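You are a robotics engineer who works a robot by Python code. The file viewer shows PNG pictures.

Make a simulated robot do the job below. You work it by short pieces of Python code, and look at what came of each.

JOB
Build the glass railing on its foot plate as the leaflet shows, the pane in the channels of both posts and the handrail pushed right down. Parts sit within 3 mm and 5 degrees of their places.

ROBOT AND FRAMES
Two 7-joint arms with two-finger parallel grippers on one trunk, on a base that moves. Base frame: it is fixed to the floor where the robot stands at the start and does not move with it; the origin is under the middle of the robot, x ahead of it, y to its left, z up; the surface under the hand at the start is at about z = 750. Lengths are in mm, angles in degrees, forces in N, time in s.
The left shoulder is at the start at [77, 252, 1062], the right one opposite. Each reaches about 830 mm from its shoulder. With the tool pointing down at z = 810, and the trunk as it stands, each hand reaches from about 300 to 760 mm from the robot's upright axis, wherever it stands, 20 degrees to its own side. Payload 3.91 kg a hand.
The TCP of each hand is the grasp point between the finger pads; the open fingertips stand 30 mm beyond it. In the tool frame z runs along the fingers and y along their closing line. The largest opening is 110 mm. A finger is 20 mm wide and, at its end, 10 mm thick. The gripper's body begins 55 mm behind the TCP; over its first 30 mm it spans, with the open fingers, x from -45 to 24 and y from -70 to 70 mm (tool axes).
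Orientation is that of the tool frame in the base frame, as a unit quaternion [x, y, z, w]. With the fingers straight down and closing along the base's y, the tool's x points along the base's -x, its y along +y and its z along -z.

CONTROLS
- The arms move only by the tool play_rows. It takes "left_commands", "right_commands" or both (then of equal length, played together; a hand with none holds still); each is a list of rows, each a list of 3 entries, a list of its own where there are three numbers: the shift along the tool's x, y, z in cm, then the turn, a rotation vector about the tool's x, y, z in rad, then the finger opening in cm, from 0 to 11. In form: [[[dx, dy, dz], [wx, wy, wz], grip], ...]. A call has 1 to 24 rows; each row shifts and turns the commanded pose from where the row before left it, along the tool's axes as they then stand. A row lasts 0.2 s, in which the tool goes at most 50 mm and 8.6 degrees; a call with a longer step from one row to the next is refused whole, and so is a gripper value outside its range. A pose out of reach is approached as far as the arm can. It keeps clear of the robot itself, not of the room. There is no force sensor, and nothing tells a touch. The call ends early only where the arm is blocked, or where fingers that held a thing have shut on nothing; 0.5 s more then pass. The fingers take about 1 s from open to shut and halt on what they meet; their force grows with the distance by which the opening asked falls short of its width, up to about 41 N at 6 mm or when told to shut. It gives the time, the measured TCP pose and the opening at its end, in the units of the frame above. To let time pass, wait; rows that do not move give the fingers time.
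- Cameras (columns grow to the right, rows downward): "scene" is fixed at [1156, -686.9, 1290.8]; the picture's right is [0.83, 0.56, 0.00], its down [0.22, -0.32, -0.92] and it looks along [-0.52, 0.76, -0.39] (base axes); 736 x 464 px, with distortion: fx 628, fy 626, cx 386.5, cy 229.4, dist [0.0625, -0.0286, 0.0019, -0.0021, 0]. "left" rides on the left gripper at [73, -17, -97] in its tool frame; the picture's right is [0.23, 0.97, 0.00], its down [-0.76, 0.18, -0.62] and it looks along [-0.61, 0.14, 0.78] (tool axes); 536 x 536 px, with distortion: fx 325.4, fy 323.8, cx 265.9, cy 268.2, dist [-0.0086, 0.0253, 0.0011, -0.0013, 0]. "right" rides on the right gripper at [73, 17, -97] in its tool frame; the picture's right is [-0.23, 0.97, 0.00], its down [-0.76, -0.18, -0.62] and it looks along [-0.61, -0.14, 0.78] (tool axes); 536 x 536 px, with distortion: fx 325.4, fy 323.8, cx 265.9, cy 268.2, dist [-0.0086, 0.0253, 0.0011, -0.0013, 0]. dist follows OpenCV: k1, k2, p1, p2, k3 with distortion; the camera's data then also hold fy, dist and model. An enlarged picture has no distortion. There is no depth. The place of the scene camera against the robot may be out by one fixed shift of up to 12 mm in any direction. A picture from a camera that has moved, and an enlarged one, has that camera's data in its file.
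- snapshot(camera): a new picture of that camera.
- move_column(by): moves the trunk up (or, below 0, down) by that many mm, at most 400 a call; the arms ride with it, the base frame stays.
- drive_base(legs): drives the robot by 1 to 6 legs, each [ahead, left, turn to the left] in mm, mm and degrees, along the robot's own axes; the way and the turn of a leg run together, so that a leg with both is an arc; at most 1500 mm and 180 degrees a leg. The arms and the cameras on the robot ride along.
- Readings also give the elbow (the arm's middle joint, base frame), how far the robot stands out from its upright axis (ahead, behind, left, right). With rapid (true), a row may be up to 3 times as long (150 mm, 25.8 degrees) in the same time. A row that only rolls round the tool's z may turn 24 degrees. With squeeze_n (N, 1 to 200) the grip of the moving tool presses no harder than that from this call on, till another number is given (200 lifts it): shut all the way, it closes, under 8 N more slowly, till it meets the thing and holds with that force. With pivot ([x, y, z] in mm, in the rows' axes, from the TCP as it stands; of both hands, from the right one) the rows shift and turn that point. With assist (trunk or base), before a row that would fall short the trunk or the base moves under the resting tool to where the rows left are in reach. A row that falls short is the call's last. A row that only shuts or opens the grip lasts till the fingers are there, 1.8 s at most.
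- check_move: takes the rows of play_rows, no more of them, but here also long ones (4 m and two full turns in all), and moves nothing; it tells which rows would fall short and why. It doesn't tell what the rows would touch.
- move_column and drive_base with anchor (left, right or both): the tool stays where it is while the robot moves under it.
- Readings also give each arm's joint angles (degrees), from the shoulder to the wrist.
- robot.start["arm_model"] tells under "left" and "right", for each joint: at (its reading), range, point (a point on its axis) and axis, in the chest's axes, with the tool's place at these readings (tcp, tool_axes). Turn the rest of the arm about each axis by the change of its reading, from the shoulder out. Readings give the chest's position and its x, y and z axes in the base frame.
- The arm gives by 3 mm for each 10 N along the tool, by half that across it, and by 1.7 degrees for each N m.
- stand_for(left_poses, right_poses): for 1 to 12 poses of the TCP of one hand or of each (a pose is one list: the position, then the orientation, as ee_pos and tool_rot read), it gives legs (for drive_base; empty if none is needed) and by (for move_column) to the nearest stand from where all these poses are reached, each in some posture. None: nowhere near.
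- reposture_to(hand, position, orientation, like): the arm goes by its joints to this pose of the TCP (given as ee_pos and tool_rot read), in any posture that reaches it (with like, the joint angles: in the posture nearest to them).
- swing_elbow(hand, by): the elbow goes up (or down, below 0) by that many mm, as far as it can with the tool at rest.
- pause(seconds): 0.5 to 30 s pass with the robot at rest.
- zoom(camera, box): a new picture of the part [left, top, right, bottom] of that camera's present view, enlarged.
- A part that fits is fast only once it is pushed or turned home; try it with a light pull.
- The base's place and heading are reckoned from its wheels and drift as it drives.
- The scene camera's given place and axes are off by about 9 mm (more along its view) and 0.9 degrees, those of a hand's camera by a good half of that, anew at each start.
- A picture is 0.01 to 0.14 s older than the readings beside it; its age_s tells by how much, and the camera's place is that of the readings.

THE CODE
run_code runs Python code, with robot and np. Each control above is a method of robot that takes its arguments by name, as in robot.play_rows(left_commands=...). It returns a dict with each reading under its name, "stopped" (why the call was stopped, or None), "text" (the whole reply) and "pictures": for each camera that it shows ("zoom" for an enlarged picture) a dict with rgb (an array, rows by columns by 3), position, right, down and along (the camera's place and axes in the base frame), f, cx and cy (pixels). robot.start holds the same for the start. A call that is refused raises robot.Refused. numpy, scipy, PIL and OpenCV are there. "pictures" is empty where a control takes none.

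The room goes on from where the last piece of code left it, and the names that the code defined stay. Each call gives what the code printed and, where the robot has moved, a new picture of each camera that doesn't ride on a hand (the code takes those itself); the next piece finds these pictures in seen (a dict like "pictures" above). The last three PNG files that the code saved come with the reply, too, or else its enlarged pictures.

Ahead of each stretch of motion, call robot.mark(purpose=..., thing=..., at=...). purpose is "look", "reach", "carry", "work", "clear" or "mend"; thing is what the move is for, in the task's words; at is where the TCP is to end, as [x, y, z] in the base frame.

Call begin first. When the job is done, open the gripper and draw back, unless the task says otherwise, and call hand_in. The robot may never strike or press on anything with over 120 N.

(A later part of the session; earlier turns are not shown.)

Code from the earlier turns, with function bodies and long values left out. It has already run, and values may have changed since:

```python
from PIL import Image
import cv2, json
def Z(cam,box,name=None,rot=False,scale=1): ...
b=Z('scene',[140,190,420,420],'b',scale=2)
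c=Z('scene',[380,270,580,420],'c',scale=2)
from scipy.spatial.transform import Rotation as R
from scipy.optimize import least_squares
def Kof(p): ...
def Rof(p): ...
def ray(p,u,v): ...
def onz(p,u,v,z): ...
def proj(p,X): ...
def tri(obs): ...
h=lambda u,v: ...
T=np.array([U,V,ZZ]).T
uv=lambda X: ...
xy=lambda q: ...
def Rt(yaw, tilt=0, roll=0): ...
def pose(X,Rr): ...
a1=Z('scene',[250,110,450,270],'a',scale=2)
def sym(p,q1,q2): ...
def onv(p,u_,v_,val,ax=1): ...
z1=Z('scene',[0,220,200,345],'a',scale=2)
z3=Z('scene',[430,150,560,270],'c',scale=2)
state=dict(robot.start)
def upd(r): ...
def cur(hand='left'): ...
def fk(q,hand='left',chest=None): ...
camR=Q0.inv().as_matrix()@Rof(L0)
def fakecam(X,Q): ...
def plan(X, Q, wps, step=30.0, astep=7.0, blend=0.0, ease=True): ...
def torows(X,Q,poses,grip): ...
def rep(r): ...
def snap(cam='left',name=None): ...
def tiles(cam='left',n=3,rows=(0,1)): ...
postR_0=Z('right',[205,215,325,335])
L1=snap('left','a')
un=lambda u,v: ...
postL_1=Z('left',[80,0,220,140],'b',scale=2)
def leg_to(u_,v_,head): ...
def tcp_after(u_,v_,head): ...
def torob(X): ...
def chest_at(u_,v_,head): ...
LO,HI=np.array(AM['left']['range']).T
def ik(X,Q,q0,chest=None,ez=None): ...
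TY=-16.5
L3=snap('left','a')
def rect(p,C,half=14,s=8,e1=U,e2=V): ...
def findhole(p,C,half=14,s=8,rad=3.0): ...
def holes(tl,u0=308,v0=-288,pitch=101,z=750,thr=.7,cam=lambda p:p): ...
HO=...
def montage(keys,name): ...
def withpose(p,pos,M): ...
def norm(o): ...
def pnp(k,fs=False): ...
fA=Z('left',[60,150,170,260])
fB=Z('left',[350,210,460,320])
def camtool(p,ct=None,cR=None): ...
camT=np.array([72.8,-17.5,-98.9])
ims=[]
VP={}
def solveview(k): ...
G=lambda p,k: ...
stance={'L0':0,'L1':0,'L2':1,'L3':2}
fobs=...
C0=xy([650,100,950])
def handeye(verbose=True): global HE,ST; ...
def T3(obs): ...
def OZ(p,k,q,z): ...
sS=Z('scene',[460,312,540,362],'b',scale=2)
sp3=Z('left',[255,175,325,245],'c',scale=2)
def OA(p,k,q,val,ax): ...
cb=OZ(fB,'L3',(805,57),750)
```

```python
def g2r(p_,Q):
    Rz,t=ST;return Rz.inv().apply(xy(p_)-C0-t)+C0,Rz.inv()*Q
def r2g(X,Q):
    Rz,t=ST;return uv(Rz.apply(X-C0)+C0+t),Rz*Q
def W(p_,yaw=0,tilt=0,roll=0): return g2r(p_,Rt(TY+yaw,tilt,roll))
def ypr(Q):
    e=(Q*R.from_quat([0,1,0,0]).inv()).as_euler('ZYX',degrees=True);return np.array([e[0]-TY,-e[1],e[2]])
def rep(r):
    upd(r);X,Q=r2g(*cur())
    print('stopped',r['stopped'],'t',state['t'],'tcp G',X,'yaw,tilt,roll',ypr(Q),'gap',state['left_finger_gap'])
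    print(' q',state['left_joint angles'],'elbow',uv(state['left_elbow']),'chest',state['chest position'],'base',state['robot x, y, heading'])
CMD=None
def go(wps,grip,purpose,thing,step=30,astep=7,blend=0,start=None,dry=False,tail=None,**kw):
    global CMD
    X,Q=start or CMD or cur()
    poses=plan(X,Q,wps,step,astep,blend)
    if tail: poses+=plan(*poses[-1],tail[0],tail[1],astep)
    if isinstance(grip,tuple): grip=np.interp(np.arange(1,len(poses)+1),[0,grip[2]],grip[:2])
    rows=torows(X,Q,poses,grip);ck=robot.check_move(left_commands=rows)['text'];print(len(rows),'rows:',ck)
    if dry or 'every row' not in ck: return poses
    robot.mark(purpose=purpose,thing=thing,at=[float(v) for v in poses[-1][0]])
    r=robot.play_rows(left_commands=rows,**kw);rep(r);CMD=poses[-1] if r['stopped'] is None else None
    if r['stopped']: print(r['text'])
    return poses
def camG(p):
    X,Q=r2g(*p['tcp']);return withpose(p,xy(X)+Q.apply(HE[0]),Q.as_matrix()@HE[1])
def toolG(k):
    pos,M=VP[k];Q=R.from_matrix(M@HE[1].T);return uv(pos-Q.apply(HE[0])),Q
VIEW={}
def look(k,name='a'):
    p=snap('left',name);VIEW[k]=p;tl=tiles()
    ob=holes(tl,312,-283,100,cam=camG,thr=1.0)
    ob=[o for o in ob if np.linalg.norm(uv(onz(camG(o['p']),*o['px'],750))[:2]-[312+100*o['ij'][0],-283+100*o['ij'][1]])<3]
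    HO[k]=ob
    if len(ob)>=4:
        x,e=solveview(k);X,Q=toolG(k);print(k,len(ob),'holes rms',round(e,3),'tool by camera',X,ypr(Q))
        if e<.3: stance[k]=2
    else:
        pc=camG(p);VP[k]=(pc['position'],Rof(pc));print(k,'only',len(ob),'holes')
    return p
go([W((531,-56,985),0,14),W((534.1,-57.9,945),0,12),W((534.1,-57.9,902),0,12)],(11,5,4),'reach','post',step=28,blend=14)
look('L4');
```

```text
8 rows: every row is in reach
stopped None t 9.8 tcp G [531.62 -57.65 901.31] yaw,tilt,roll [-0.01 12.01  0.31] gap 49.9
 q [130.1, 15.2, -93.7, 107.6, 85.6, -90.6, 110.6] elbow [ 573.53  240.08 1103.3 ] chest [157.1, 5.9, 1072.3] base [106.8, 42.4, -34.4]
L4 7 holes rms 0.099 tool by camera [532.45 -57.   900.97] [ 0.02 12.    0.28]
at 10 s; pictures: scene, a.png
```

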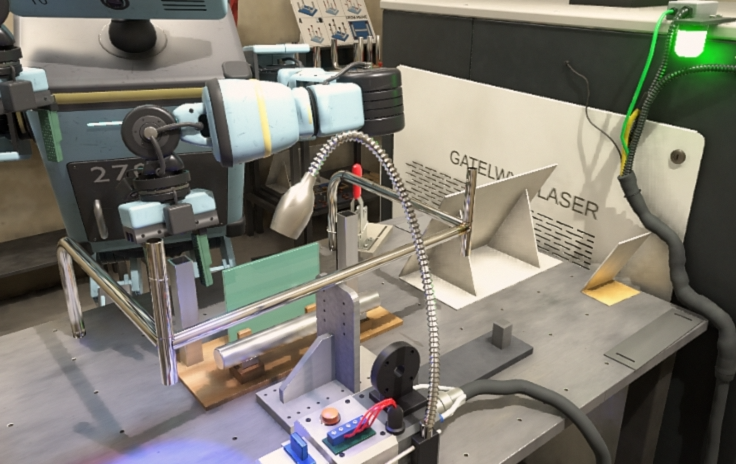

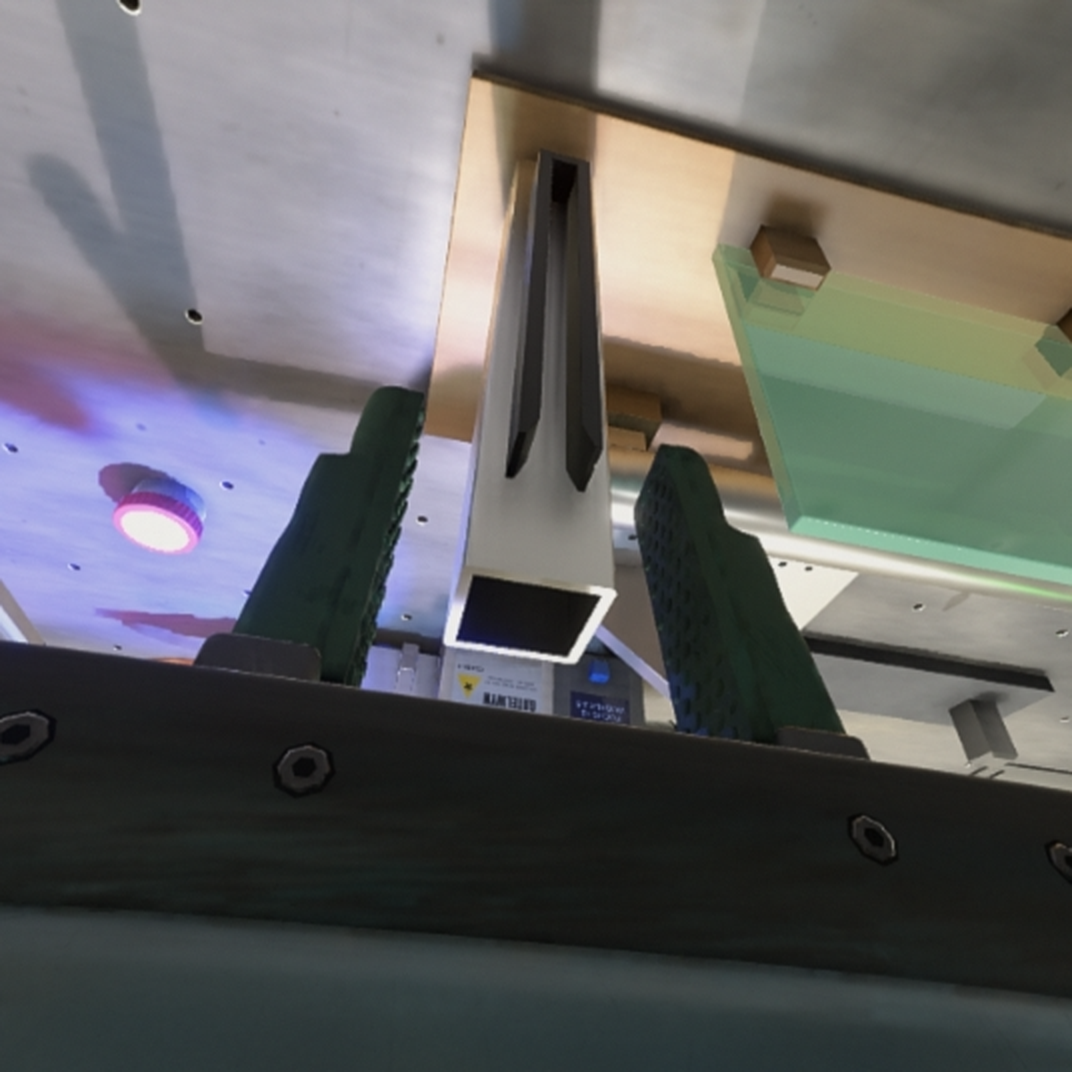

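```python
def grip(g,purpose,thing,**kw):
    robot.mark(purpose=purpose,thing=thing,at=[float(v) for v in cur()[0]])
    r=robot.play_rows(left_commands=[[[0,0,0],[0,0,0],g]],**kw);rep(r)
grip(0,'reach','post')
look('L5',None);handeye()
OBS={'cross':[((701,326,923),(732,-156,928),11)],'tubeL':[((345,324,920),(701,326,923),11)],'tubeR':[((345,-163,925),(732,-156,928),11)],
'stubL':[((701,326,875),(703,326,1012),10.5)],'stubR':[((732,-156,860),(746,-156,1050),11)],
'goose':[(a_,b_,7) for a_,b_ in zip([(914,52,895),(898,58,980),(866,63,1063),(830,52,1109),(819,25,1134)],[(898,58,980),(866,63,1063),(830,52,1109),(819,25,1134),(790,5,1106)])],
'lamp':[((790,5,1106),(770,-35,1040),25)],'fix':[((u_,75,760),(u_,75,908),7) for u_ in range(672,750,12)],'ring':[((862,46,877),(862,46,878),36)],
'leaf':[((625,350,942),(625,636,942),3),((625,350,942),(512,350,750),3)],'red':[((376,356,880),(376,356,928),14)],
'pane':[((534,v_,760),(534,v_,880),3.5) for v_ in range(4,162,12)],'postL':[((534,222,760),(534,222,905),17)],'rail':[((610,-50,803),(610,214,803),15)]}
def boxpts(x,y,z,d=10):
    g=[np.linspace(a_,b_,int(abs(b_-a_)/d)+2) for a_,b_ in (x,y,z)];return np.stack(np.meshgrid(*g),-1).reshape(-1,3)
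def ring(r_,z0,z1): return np.array([[r_*np.cos(t),r_*np.sin(t),z] for t in np.linspace(0,6.28,30) for z in np.linspace(z0,z1,6)])
def handpts(gap):
    g=gap/2
    return np.vstack([boxpts((-24,24),(-70,70),(-105,-55)),boxpts((-45,-24),(-22,22),(-100,-55)),boxpts((60,95),(-35,0),(-125,-90)),ring(40,-150,-105),ring(62,-232,-150),
      boxpts((-10,10),(g,g+16),(-55,10)),boxpts((-10,10),(-g-16,-g),(-55,10)),boxpts((-10,10),(g,g+10),(10,30)),boxpts((-10,10),(-g-10,-g),(10,30))])
def clear(poses,gap,held=None,start=None):
    pts=handpts(gap) if held is None else np.vstack([handpts(gap),held]);res={}
    poses=[start or CMD]+list(poses);pp=[]
    for (p0,q0),(p1,q1) in zip(poses,poses[1:]):
        for s_ in (.33,.66,1): pp.append((p0+(p1-p0)*s_,q0*R.from_rotvec((q0.inv()*q1).as_rotvec()*s_)))
    for n,(X,Q) in enumerate(pp):
        Xg,Qg=r2g(X,Q);Pw=uv(Qg.apply(pts))+Xg
        for k,caps in OBS.items():
            for a_,b_,r_ in caps:
                a_=np.array(a_,float);d=np.array(b_)-a_;t=np.clip((Pw-a_)@d/(d@d),0,1);m=np.linalg.norm(Pw-a_-t[:,None]*d,axis=1).min()-r_
                if m<res.get(k,(1e9,))[0]:res[k]=(round(float(m)),n//3)
    print({k:v for k,v in res.items() if v[0]<70})
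def intool(PG,k):
    X,Q=toolG(k);return Q.inv().apply((np.atleast_2d(PG)-X)@T.T)
held=intool(boxpts((511,546.6),(-70.4,-45.4),(758.5,918.5)),'L5')
Xg,_=r2g(*CMD);print('cmd',Xg)
wps=[W(Xg+[0,0,95],0,12),W((550,-40,1065),-8,12),W((620,85,1108),-40,12),W((715,165,1110),-75,12),W((794,172,1104),-90,12),W((794.5,140,1010),-90,12),W((794.5,126.2,957),-90,12)]
ps=go(wps,0,'carry','post',step=36,blend=18,dry=True);clear(ps,25,held)
pz5=Z('left',[240,60,320,140],'a',scale=2);pt5=Z('left',[210,240,320,350],'b',scale=2)
```

```text
stopped None t 10.6 tcp G [531.6  -57.97 901.11] yaw,tilt,roll [ 0.   12.03  0.19] gap 24.8
 q [130.1, 15.2, -93.7, 107.6, 85.5, -90.6, 110.6] elbow [ 573.53  240.08 1103.3 ] chest [157.1, 5.7, 1072.3] base [106.8, 42.4, -34.4]
L5 6 holes rms 0.061 tool by camera [532.45 -57.2  900.89] [ 0.02 11.96  0.18]
cam [ 72.68 -17.93 -94.86] [-0.12  0.15  0.08] stance [-1.15 -0.44 -0.  ] -0.3156188583723777 tipz -1.6887435352047873 rms 0.6273546540342919
[[-0.62 -0.71 -0.38 -0.25 -0.08 -0.07]
 [ 0.62  0.71 -2.06  0.23  0.79  0.04]
 [-0.   -0.    0.8  -0.35  0.21 -0.  ]
 [ 1.02  0.07  1.32  0.03  0.04  0.66]
 [-0.34  0.12  0.37 -0.28  0.11 -0.28]
 [-0.68 -0.19 -0.04 -0.42 -0.7  -0.13]]
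[ 0.13 -0.17  0.42  1.19 -0.33 -1.24 -0.66 -0.12 -0.03 -0.11  1.01 -0.31  0.36  0.21 -0.   -1.69]
cmd [534.73 -57.68 901.69]
22 rows: every row is in reach
{'cross': (31, 14), 'tubeR': (33, 0), 'goose': (44, 21), 'lamp': (68, 21), 'fix': (43, 21), 'ring': (51, 21), 'pane': (34, 0), 'rail': (46, 0)}
at 11 s; pictures: scene, a.png, b.png
```

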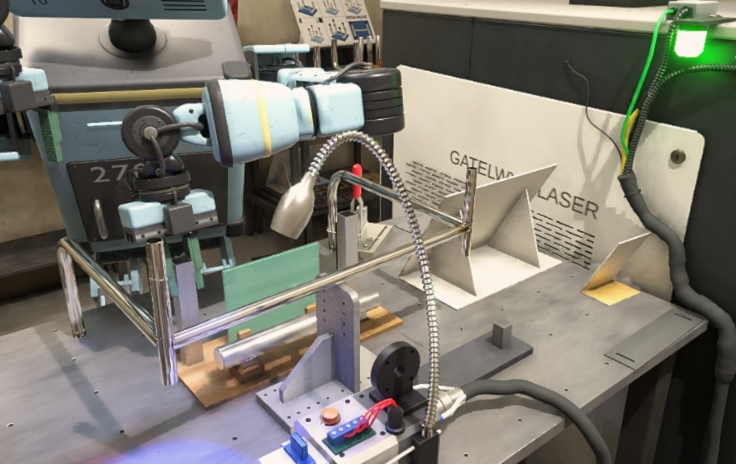

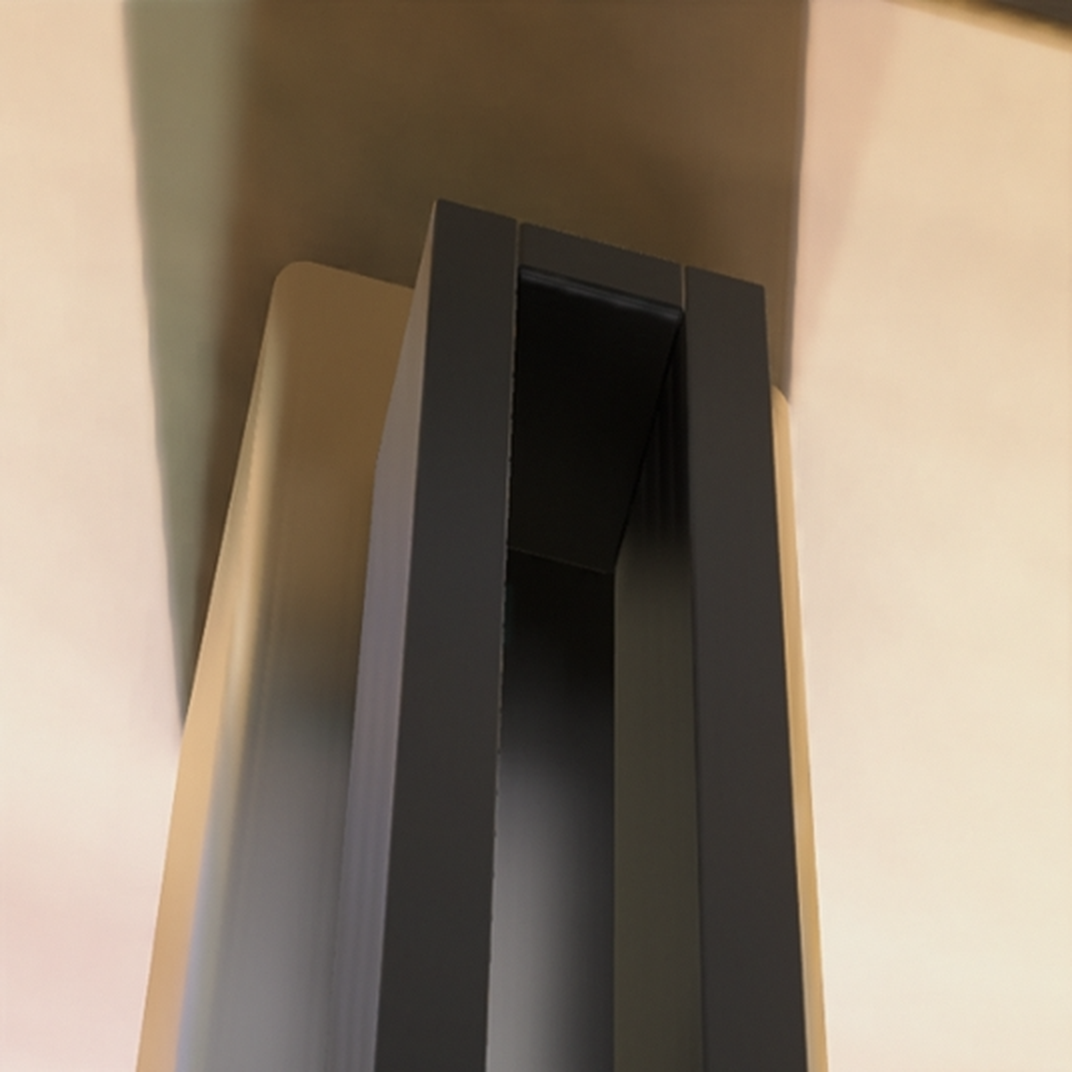

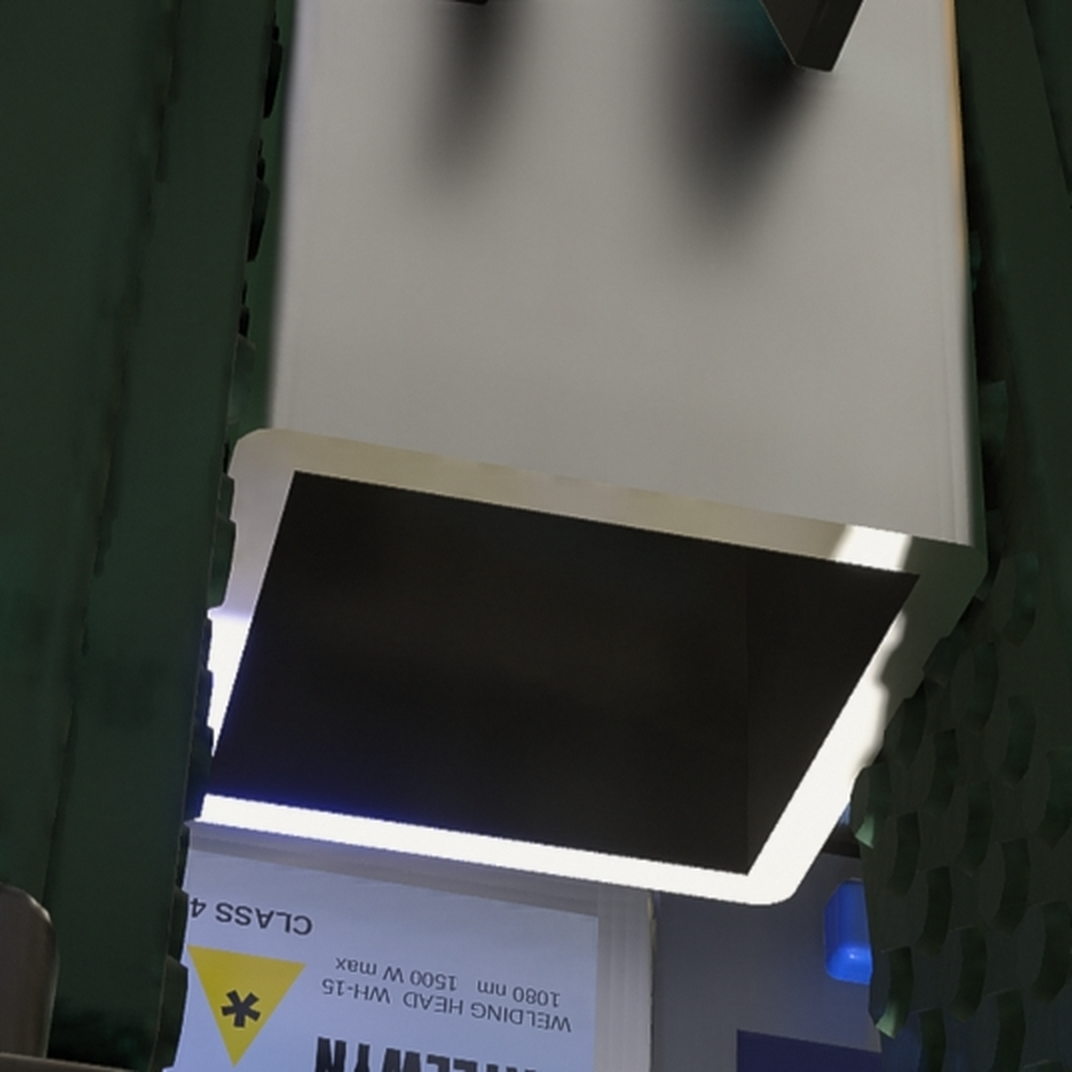

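```python
print([OZ(pt5,'L5',q,918.5) for q in [(295,470),(920,573),(748,873),(207,793)]])
print([OA(pz5,'L5',q,510.8,0) for q in [(437,198),(764,286),(520,266),(683,309)]],[OA(pz5,'L5',q,521.6,0) for q in [(508,548),(609,572),(350,273)]])
def sync(k):
    global CMD
    CMD=g2r(*toolG(k));return toolG(k)
Xg,Qg=sync('L5')
go([g2r(Xg+[0,0,75],Qg)],0,'carry','post',step=20)
look('L6');pz6=Z('left',[240,60,320,140],'b',scale=2)
```

```text
[array([523.69, -67.5 , 918.5 ]), array([523.63, -46.55, 918.5 ]), array([544.48, -46.57, 918.5 ]), array([544.6 , -67.35, 918.5 ])]
[array([510.8 , -64.14, 777.69]), array([510.8 , -49.83, 777.71]), array([510.8 , -60.47, 782.55]), array([510.8 , -53.45, 782.5 ])] [array([521.6 , -58.17, 783.06]), array([521.6 , -53.64, 782.87]), array([521.6 , -66.22, 758.1 ])]
5 rows: every row is in reach
stopped None t 12.0 tcp G [531.74 -57.48 978.1 ] yaw,tilt,roll [ 0.1  11.91  0.18] gap 24.8
 q [136.7, 15.2, -87.6, 104.8, 93.7, -96.2, 107.7] elbow [ 564.56  240.44 1144.2 ] chest [157.2, 5.7, 1072.0] base [106.8, 42.4, -34.4]
L6 5 holes rms 0.102 tool by camera [533.12 -57.02 978.15] [ 0.05 11.88  0.1 ]
at 12 s; pictures: scene, a.png, b.png
```

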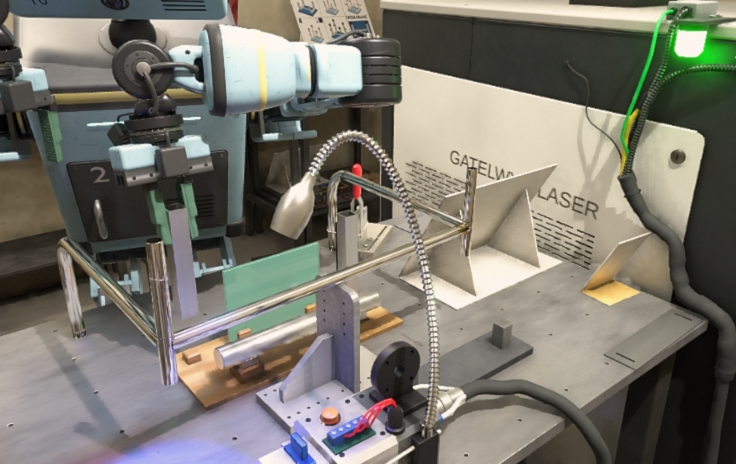

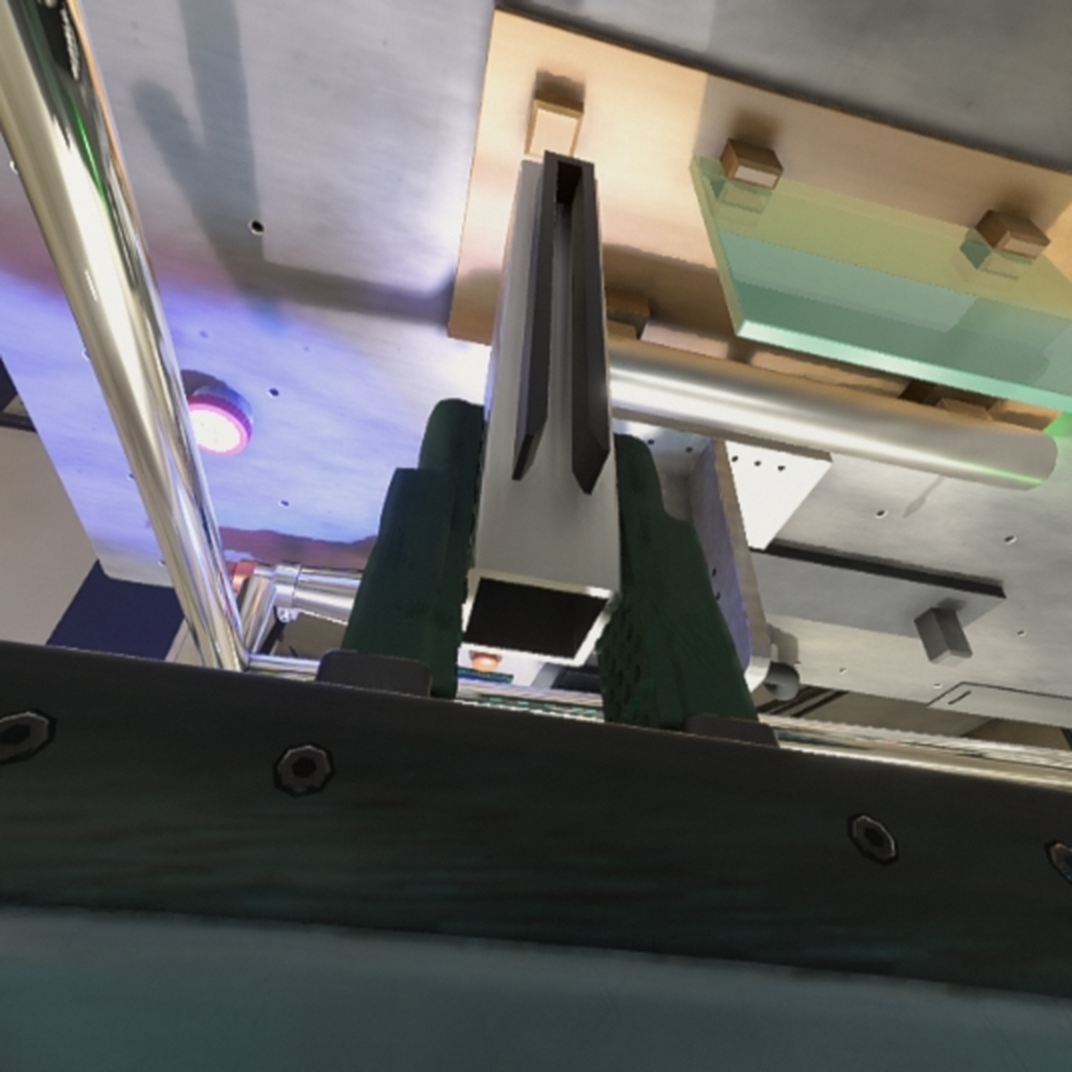

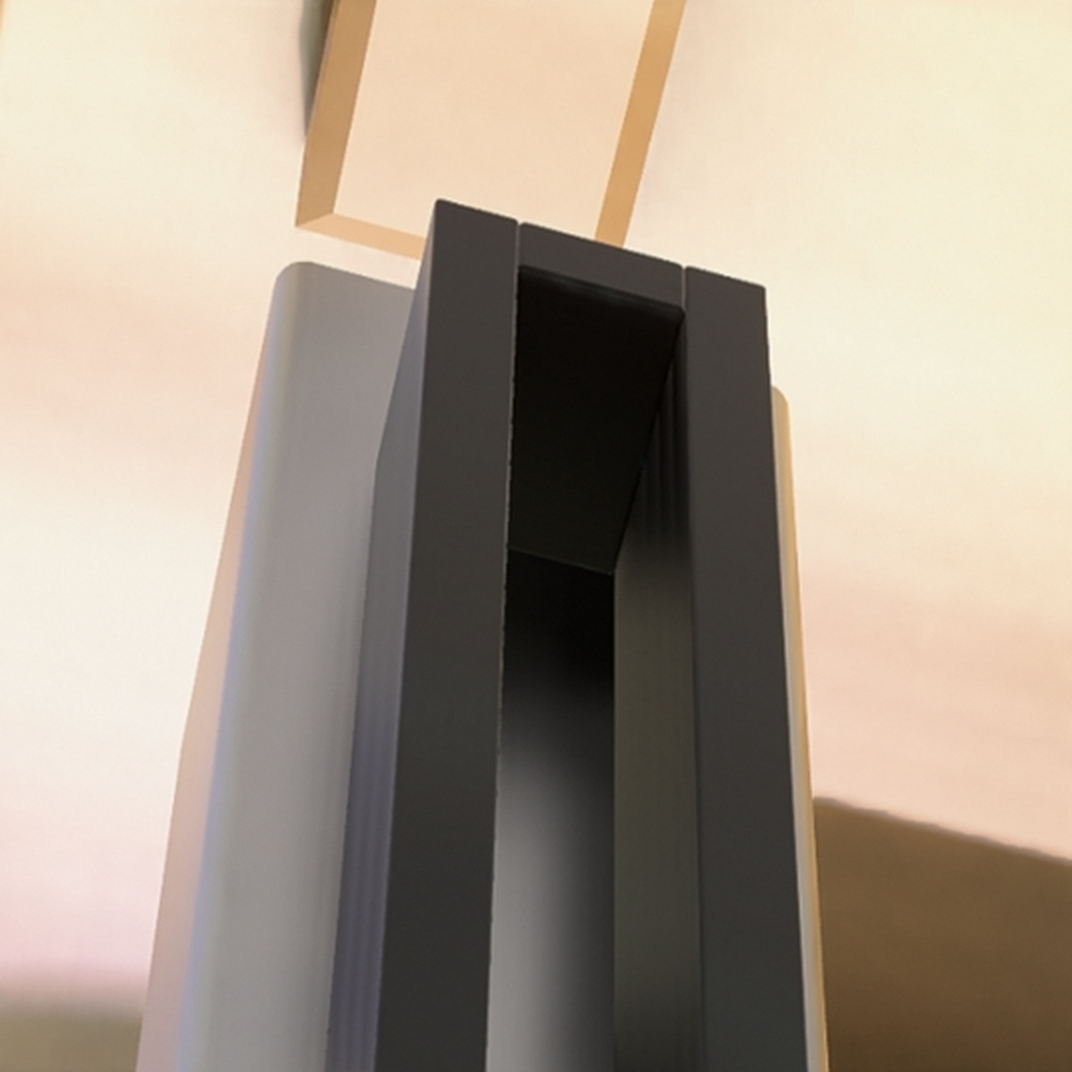

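```python
def hold(k,org,Qo=None):
    global HOLD
    X,Q=toolG(k);Qo=Qo or R.identity()
    HOLD=(Q.inv().apply(xy(org)-xy(X)),Q.inv()*Qo)
def objpose(k):
    X,Q=toolG(k) if isinstance(k,str) else k
    return X+uv(Q.apply(HOLD[0])),Q*HOLD[1]
def WO(org,yaw=0,extra=None):
    Qo=R.from_euler('z',yaw,degrees=True)
    if extra is not None: Qo=R.from_rotvec(xy(np.radians(extra)))*Qo
    Q=Qo*HOLD[1].inv();return g2r(np.array(org,float)-uv(Q.apply(HOLD[0])),Q)
def showobj(k,yaw=0):
    X,Q=objpose(k);print('object',X,'rot err about u,v,z',np.degrees(uv((Q*R.from_euler('z',-yaw,degrees=True)).as_rotvec())))
hold('L5',(534.1,-57.0,758.3));sync('L6')
wps=[W((545,-45,1062),-6,12),W((620,85,1106),-40,12),W((715,165,1108),-75,12),W((794,172,1102),-90,12),WO((794.5,138,870),-90),WO((794.5,126.2,813),-90)]
ps=go(wps,0,'carry','post',step=34,blend=18,dry=True);clear(ps,25,held)
go(wps,0,'carry','post',step=34,blend=18)
look('L7');showobj('L7',-90);pz7=Z('left',[240,60,320,140],'b',scale=2)
```

```text
21 rows: every row is in reach
{'cross': (29, 12), 'goose': (45, 20), 'lamp': (69, 20), 'fix': (43, 20), 'ring': (52, 20), 'pane': (38, 2), 'rail': (58, 0)}
21 rows: every row is in reach
stopped None t 16.7 tcp G [796.6  127.79 951.9 ] yaw,tilt,roll [-89.49  12.05  -0.06] gap 24.8
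 q [124.4, 37.1, -79.2, 65.7, 94.8, -92.7, -42.0] elbow [ 564.54  366.22 1079.4 ] chest [157.1, 5.7, 1072.8] base [106.8, 42.4, -34.4]
L7 4 holes rms 0.136 tool by camera [797.23 127.02 951.6 ] [-89.66  12.22  -0.08]
object [796.82 124.8  809.29] rot err about u,v,z [-0.25  0.26  0.21]
at 17 s; pictures: scene, a.png, b.png
```

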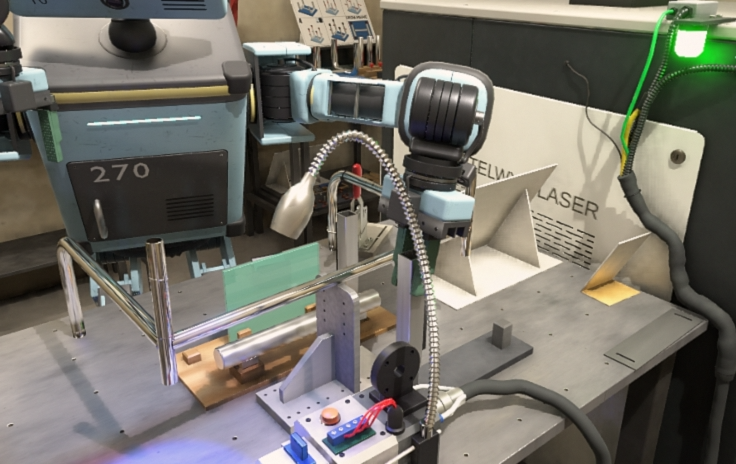

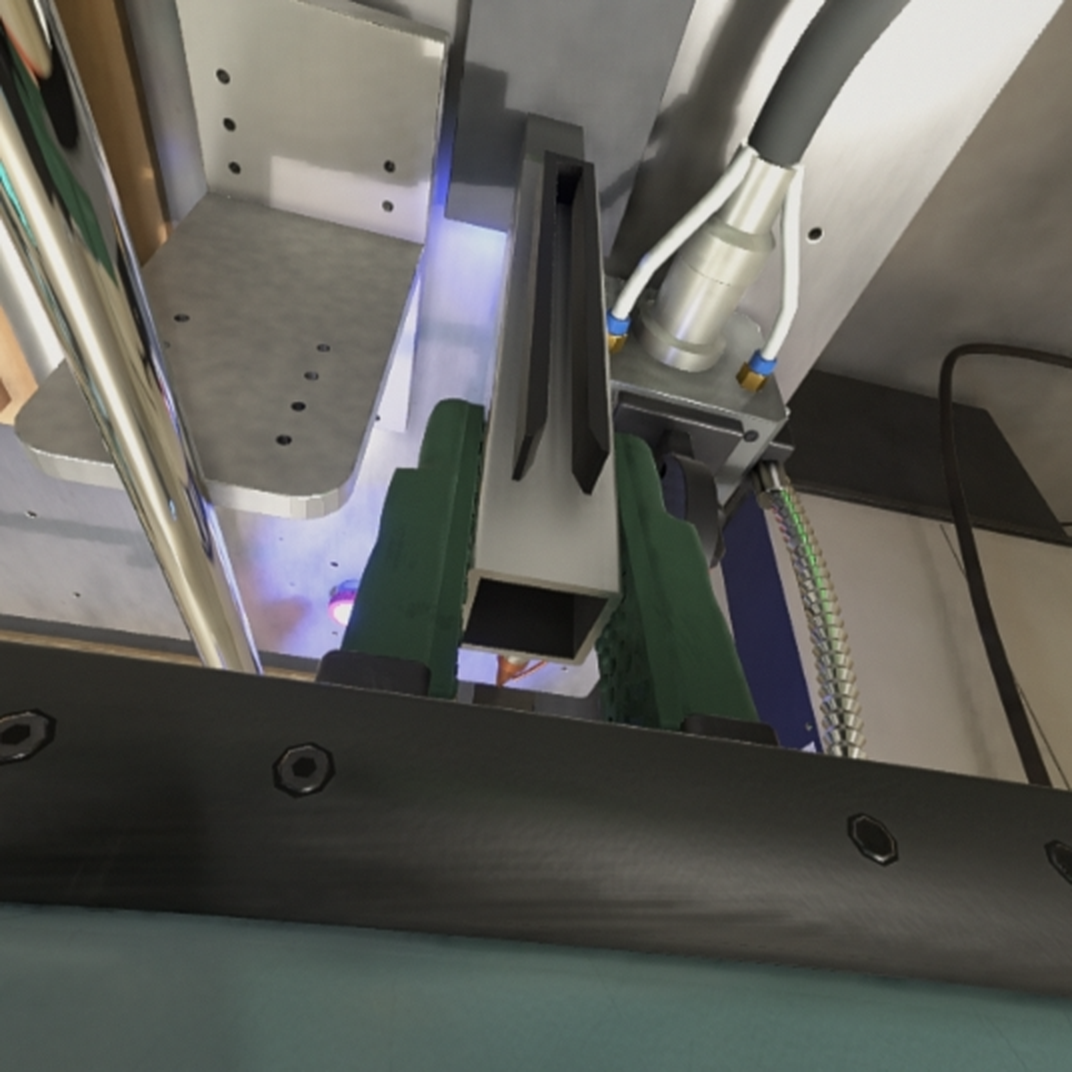

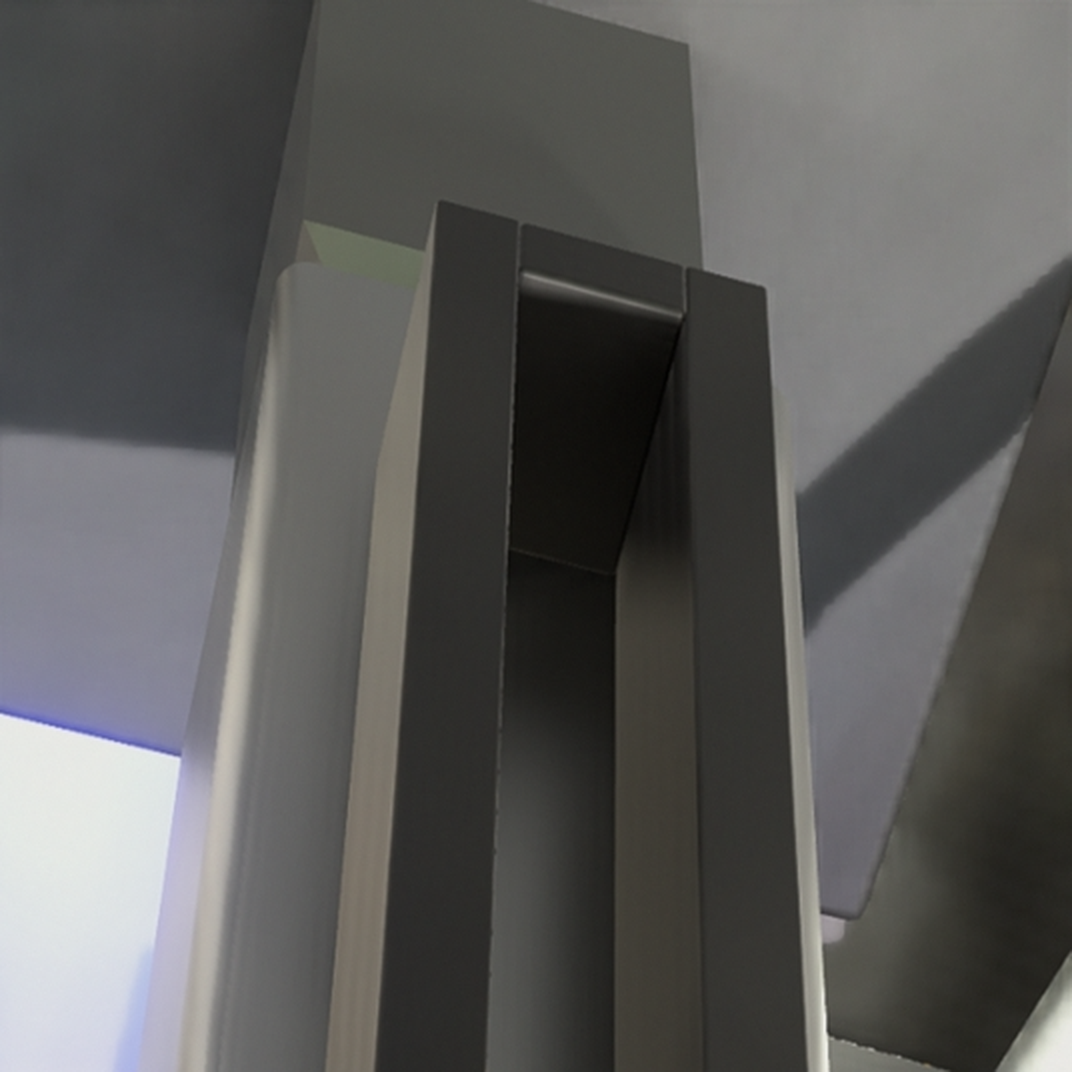

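```python
print('spigot seen',OZ(pz7,'L7',(688,44),763.3),OZ(pz7,'L7',(303,219),800.3))
print('tri',T3([(pz7,'L7',(303,219)),(sp3,'L3',(632,660))]))
t_,Ro,pts,axs=fk(state['left_joint angles'])
print([r2g(p_,R.identity())[0] for p_ in pts])
def segd(P_,a_,b_):
    d=b_-a_;t=np.clip((P_-a_)@d/(d@d),0,1);return np.linalg.norm(P_-a_-t*d),t
print(segd(np.array([703,326,1020.]),uv(pts[3]),uv(pts[5])))
def track(q,poses,start):
    q=np.array(q,float);out=[];t0,Ro0,_,_=fk(q);off=t0-start[0]
    for X,Q in poses:
        for it in range(12):
            t,Ro,pts,axs=fk(q);e=np.r_[(X+off-t)/1000,R.from_matrix(Q.as_matrix()@Ro.T).as_rotvec()]
            J=np.vstack([np.cross(axs,(t-pts)/1000).T,axs.T]);q=np.clip(q+np.degrees(J.T@np.linalg.solve(J@J.T+1e-5*np.eye(6),e))*.5,LO,HI)
        out.append(q.copy())
    return out
qs=track([136.7,15.2,-87.6,104.8,93.7,-96.2,107.7],ps,g2r(*toolG('L6')));print(qs[-1],uv(fk(qs[-1])[2][3]))
fz=Z('scene',[330,40,570,230],'a',scale=2)
```

```text
spigot seen [804.56 136.05 763.3 ] [785.15 135.83 800.3 ]
tri (array([785.02, 136.14, 800.58]), [0.2, 0.2])
[array([ 220.7 ,  219.93, 1062.12]), array([ 242.64,  286.4 , 1062.12]), array([ 337.11,  318.63, 1065.08]), array([ 566.79,  366.07, 1078.23]), array([ 654.85,  316.34, 1096.37]), array([ 795.19,  167.54, 1138.82]), array([ 795.33,  155.95, 1085.04])]
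(np.float64(101.24601171573484), np.float64(0.3748386684776956))
[123.06  36.88 -75.86  66.14  92.59 -94.61 -41.68] [ 566.93  365.07 1073.33]
at 17 s; pictures: a.png
```

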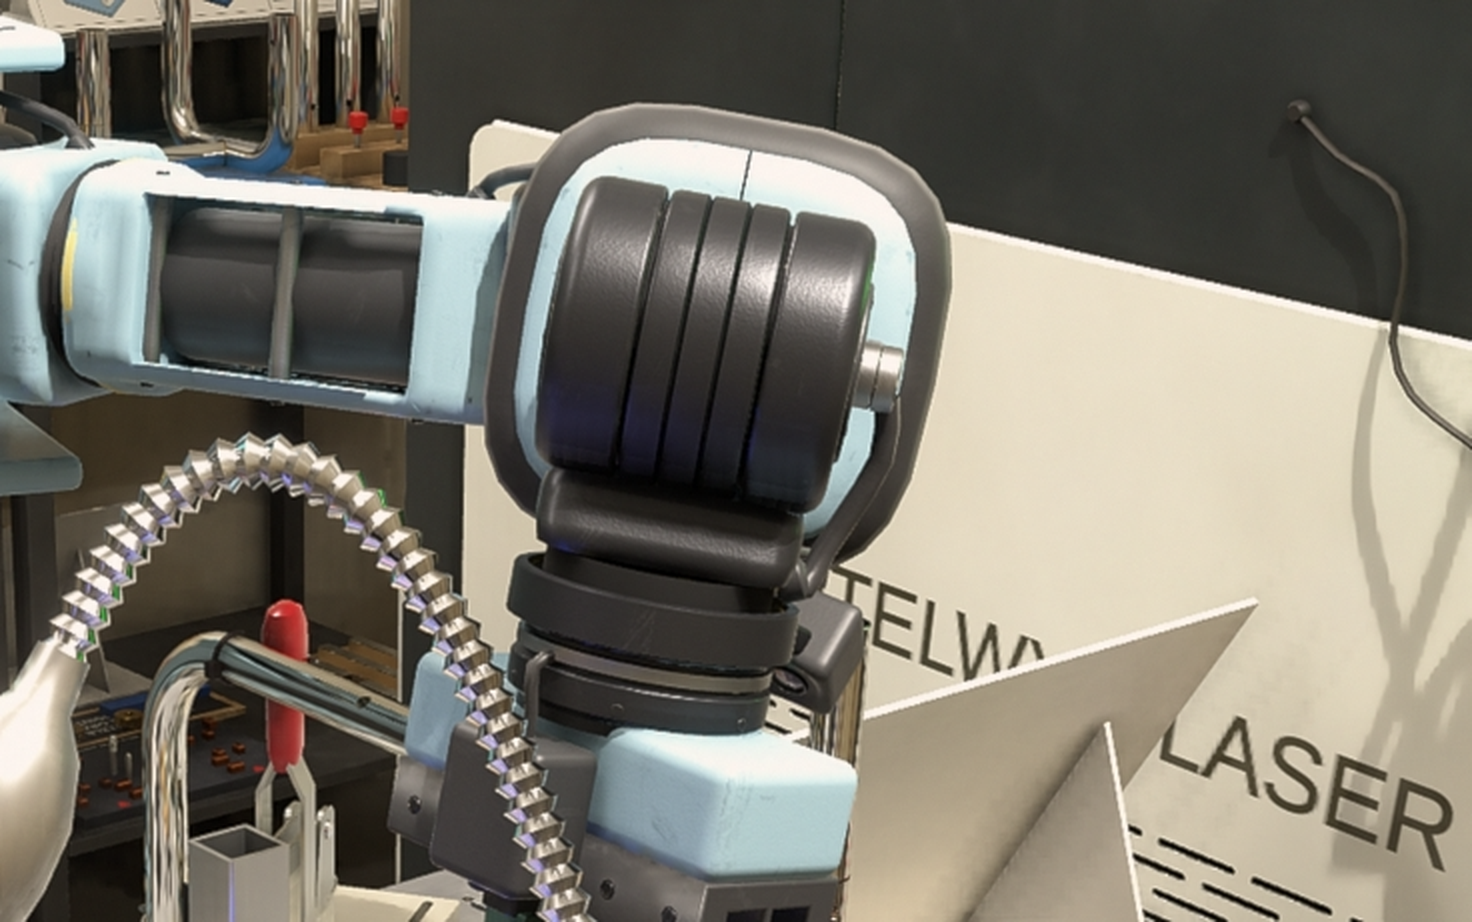

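```python
def armclear(poses,q0=None,start=None):
    qs=track(state['left_joint angles'] if q0 is None else q0,poses,start or CMD);res={}
    for n,q in enumerate(qs):
        _,_,pts,axs=fk(q);pts=uv(pts);axs=uv(axs)
        links=[(pts[1],pts[3],60),(pts[3]-axs[3]*25,pts[3]+axs[3]*25,62),(pts[4]-axs[4]*70,pts[5]+axs[4]*0,62),(pts[3],pts[4],58)]
        for k,caps in OBS.items():
            for a_,b_,r_ in caps:
                for P_ in np.linspace(a_,b_,12):
                    m=min(segd(P_,l0,l1)[0]-lr for l0,l1,lr in links)-r_
                    if m<res.get(k,(1e9,))[0]:res[k]=(round(float(m)),n)
        m=667-pts[3][1]-75
        if m<res.get('wall',(1e9,))[0]:res['wall']=(round(float(m)),n)
    qs=np.array(qs);print('arm',{k:v for k,v in res.items() if v[0]<80},'end q',qs[-1].round(),'elbow',pts[3].round(),'limit margin',np.minimum(qs-LO,HI-qs).min(0).round())
    return qs[-1]
robot.mark(purpose='carry',thing='post',at=[float(v) for v in cur()[0]])
r=robot.swing_elbow(hand='left',by=75);rep(r)
look('L8',None);showobj('L8',-90);sync('L8');handeye(False);hold('L5',(534.1,-57.0,758.3));sync('L8');showobj('L8',-90)
ps=go([WO((794.5,126.2,804),-90),WO((794.5,126.2,760),-90)],0,'carry','post',step=6,dry=True);clear(ps,25);armclear(ps)
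pz8=Z('left',[240,50,320,130],'b',scale=2)
```

```text
stopped None t 18.1 tcp G [796.34 127.61 951.8 ] yaw,tilt,roll [-89.49  12.05  -0.06] gap 24.8
 q [143.5, 35.0, -116.3, 65.8, 120.2, -76.6, -47.0] elbow [ 553.17  361.29 1152.3 ] chest [156.8, 5.2, 1072.7] base [106.8, 42.4, -34.4]
L8 only 3 holes
object [795.98 125.82 809.48] rot err about u,v,z [-0.08  0.24  0.38]
object [795.98 125.82 809.48] rot err about u,v,z [-0.08  0.24  0.38]
10 rows: every row is in reach
{'cross': (17, 9), 'goose': (44, 0), 'lamp': (68, 0), 'fix': (39, 9), 'ring': (44, 9)}
arm {'stubL': (47, 9), 'goose': (52, 4), 'lamp': (76, 7)} end q [ 140.   36. -118.   68.  118.  -71.  -47.] elbow [ 559.  363. 1134.] limit margin [ 27.  58.  29.  64.  44.  39. 125.]
at 18 s; pictures: scene, b.png
```

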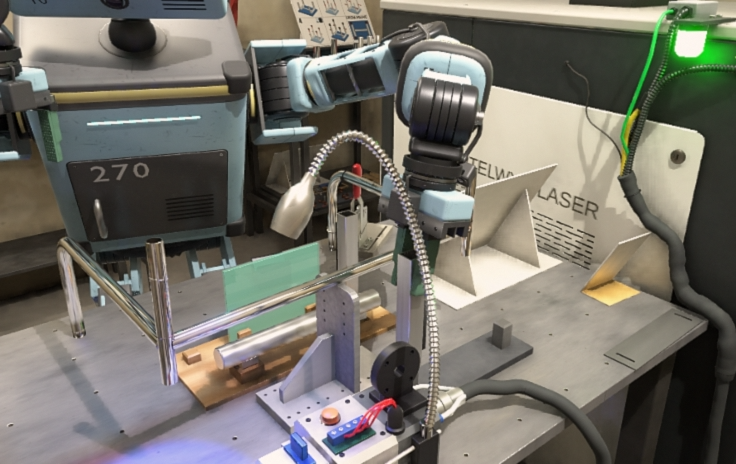

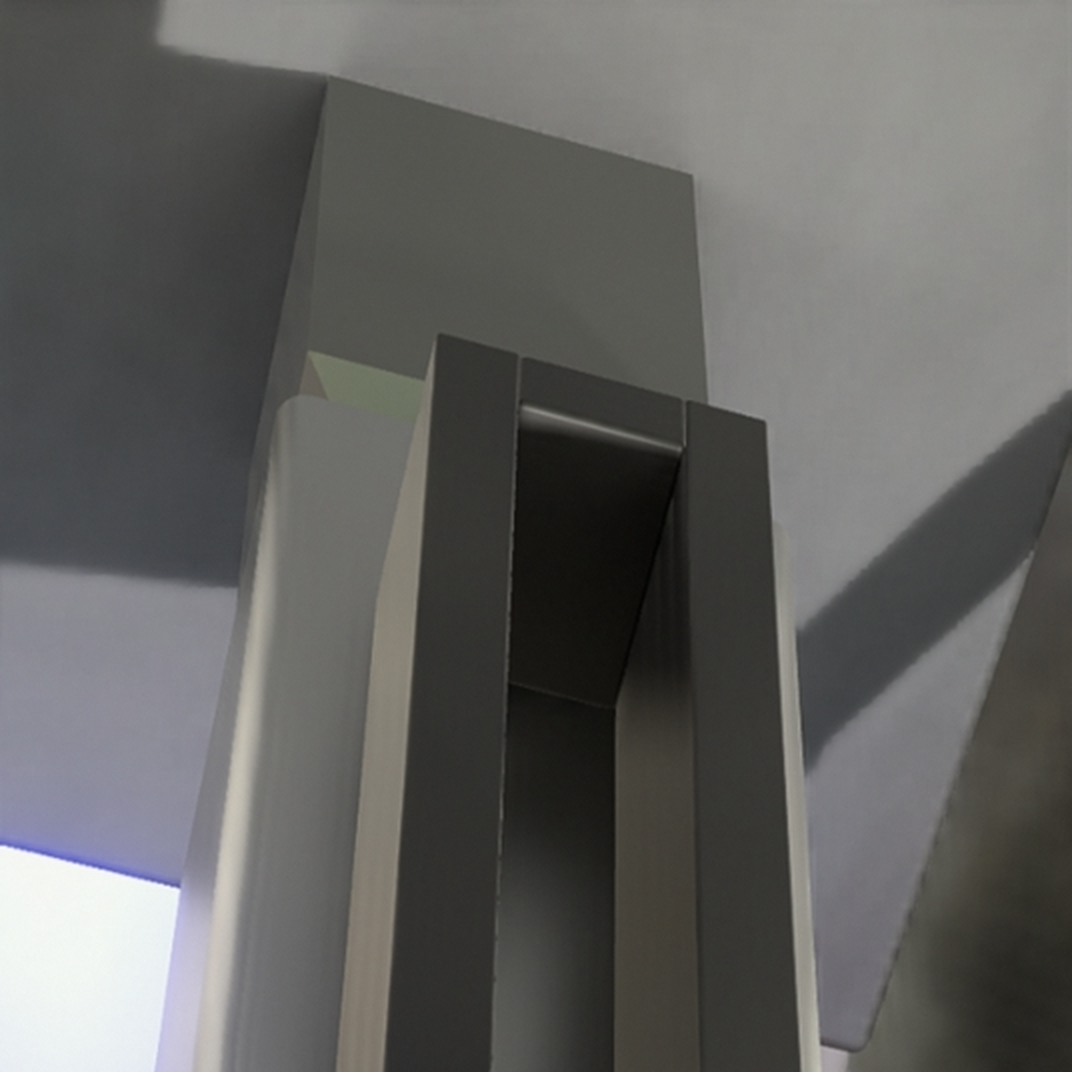

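```python
def refine(k,extra=()):
    p=camG(VIEW[k]);ob=HO[k]
    Gp=[xy([312+100*o['ij'][0],-283+100*o['ij'][1],750]) for o in ob]+[xy(e[2]) for e in extra]
    N=[norm(o) for o in ob]+[norm(dict(p=e[0],px=h(*e[1]))) for e in extra]
    Gp=np.array(Gp).reshape(-1,3);N=np.array(N).reshape(-1,2);w=np.r_[np.full(len(ob),1/.15),np.full(len(extra),1/.6)][:,None]
    def f(x):
        M=R.from_rotvec(x[3:6]).as_matrix()@Rof(p);Xc=(Gp-p['position']-x[:3])@M
        return np.r_[((Xc[:,:2]/Xc[:,2:]-N)*1000*w).ravel(),x[:3]/.7,np.degrees(x[3:])/.12]
    s=least_squares(f,np.zeros(6),x_scale=[1,1,1,.003,.003,.003],loss='soft_l1',f_scale=2);x=s.x
    VP[k]=(p['position']+x[:3],R.from_rotvec(x[3:6]).as_matrix()@Rof(p));X,Q=toolG(k)
    print(k,len(ob),'holes, max res',np.abs(s.fun).max().round(1),'tool by camera',X,ypr(Q))
def look(k,name='a'):
    p=snap('left',name);VIEW[k]=p;tl=tiles()
    ob=holes(tl,312,-283,100,cam=camG,thr=1.0)
    HO[k]=[o for o in ob if np.linalg.norm(uv(onz(camG(o['p']),*o['px'],750))[:2]-[312+100*o['ij'][0],-283+100*o['ij'][1]])<5]
    refine(k);return p
refine('L8',[(pz8,(329,75),(784.7,136.1,763.3)),(pz8,(693,175),(804.8,136.1,763.3)),(pz8,(308,350),(784.8,136.1,800.5))])
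showobj('L8',-90);sync('L8')
SR=np.array([794.8,126.1,0]);SL=np.array([794.3,316.2,0])
go([WO(SR+[0,0,806],-90)],0,'work','post',step=6,tail=([WO(SR+[0,0,757],-90)],6))
look('L9');showobj('L9',-90);pz9=Z('left',[240,60,320,140],'b',scale=2)
```

```text
L8 3 holes, max res 2.6 tool by camera [796.76 126.77 950.83] [-89.71  12.28  -0.01]
object [796.56 124.72 809.17] rot err about u,v,z [-0.32  0.2   0.21]
11 rows: every row is in reach
stopped None t 20.7 tcp G [794.22 128.58 904.17] yaw,tilt,roll [-90.2   11.91   0.4 ] gap 24.8
 q [139.6, 35.9, -117.6, 68.4, 118.2, -71.2, -46.8] elbow [ 562.85  365.93 1134.6 ] chest [156.7, 5.8, 1074.6] base [106.7, 42.4, -34.5]
L9 1 holes, max res 1.1 tool by camera [793.52 127.49 904.42] [-90.27  12.02   0.35]
object [794.17 126.07 762.75] rot err about u,v,z [-0.06 -0.15 -0.27]
at 21 s; pictures: scene, a.png, b.png
```

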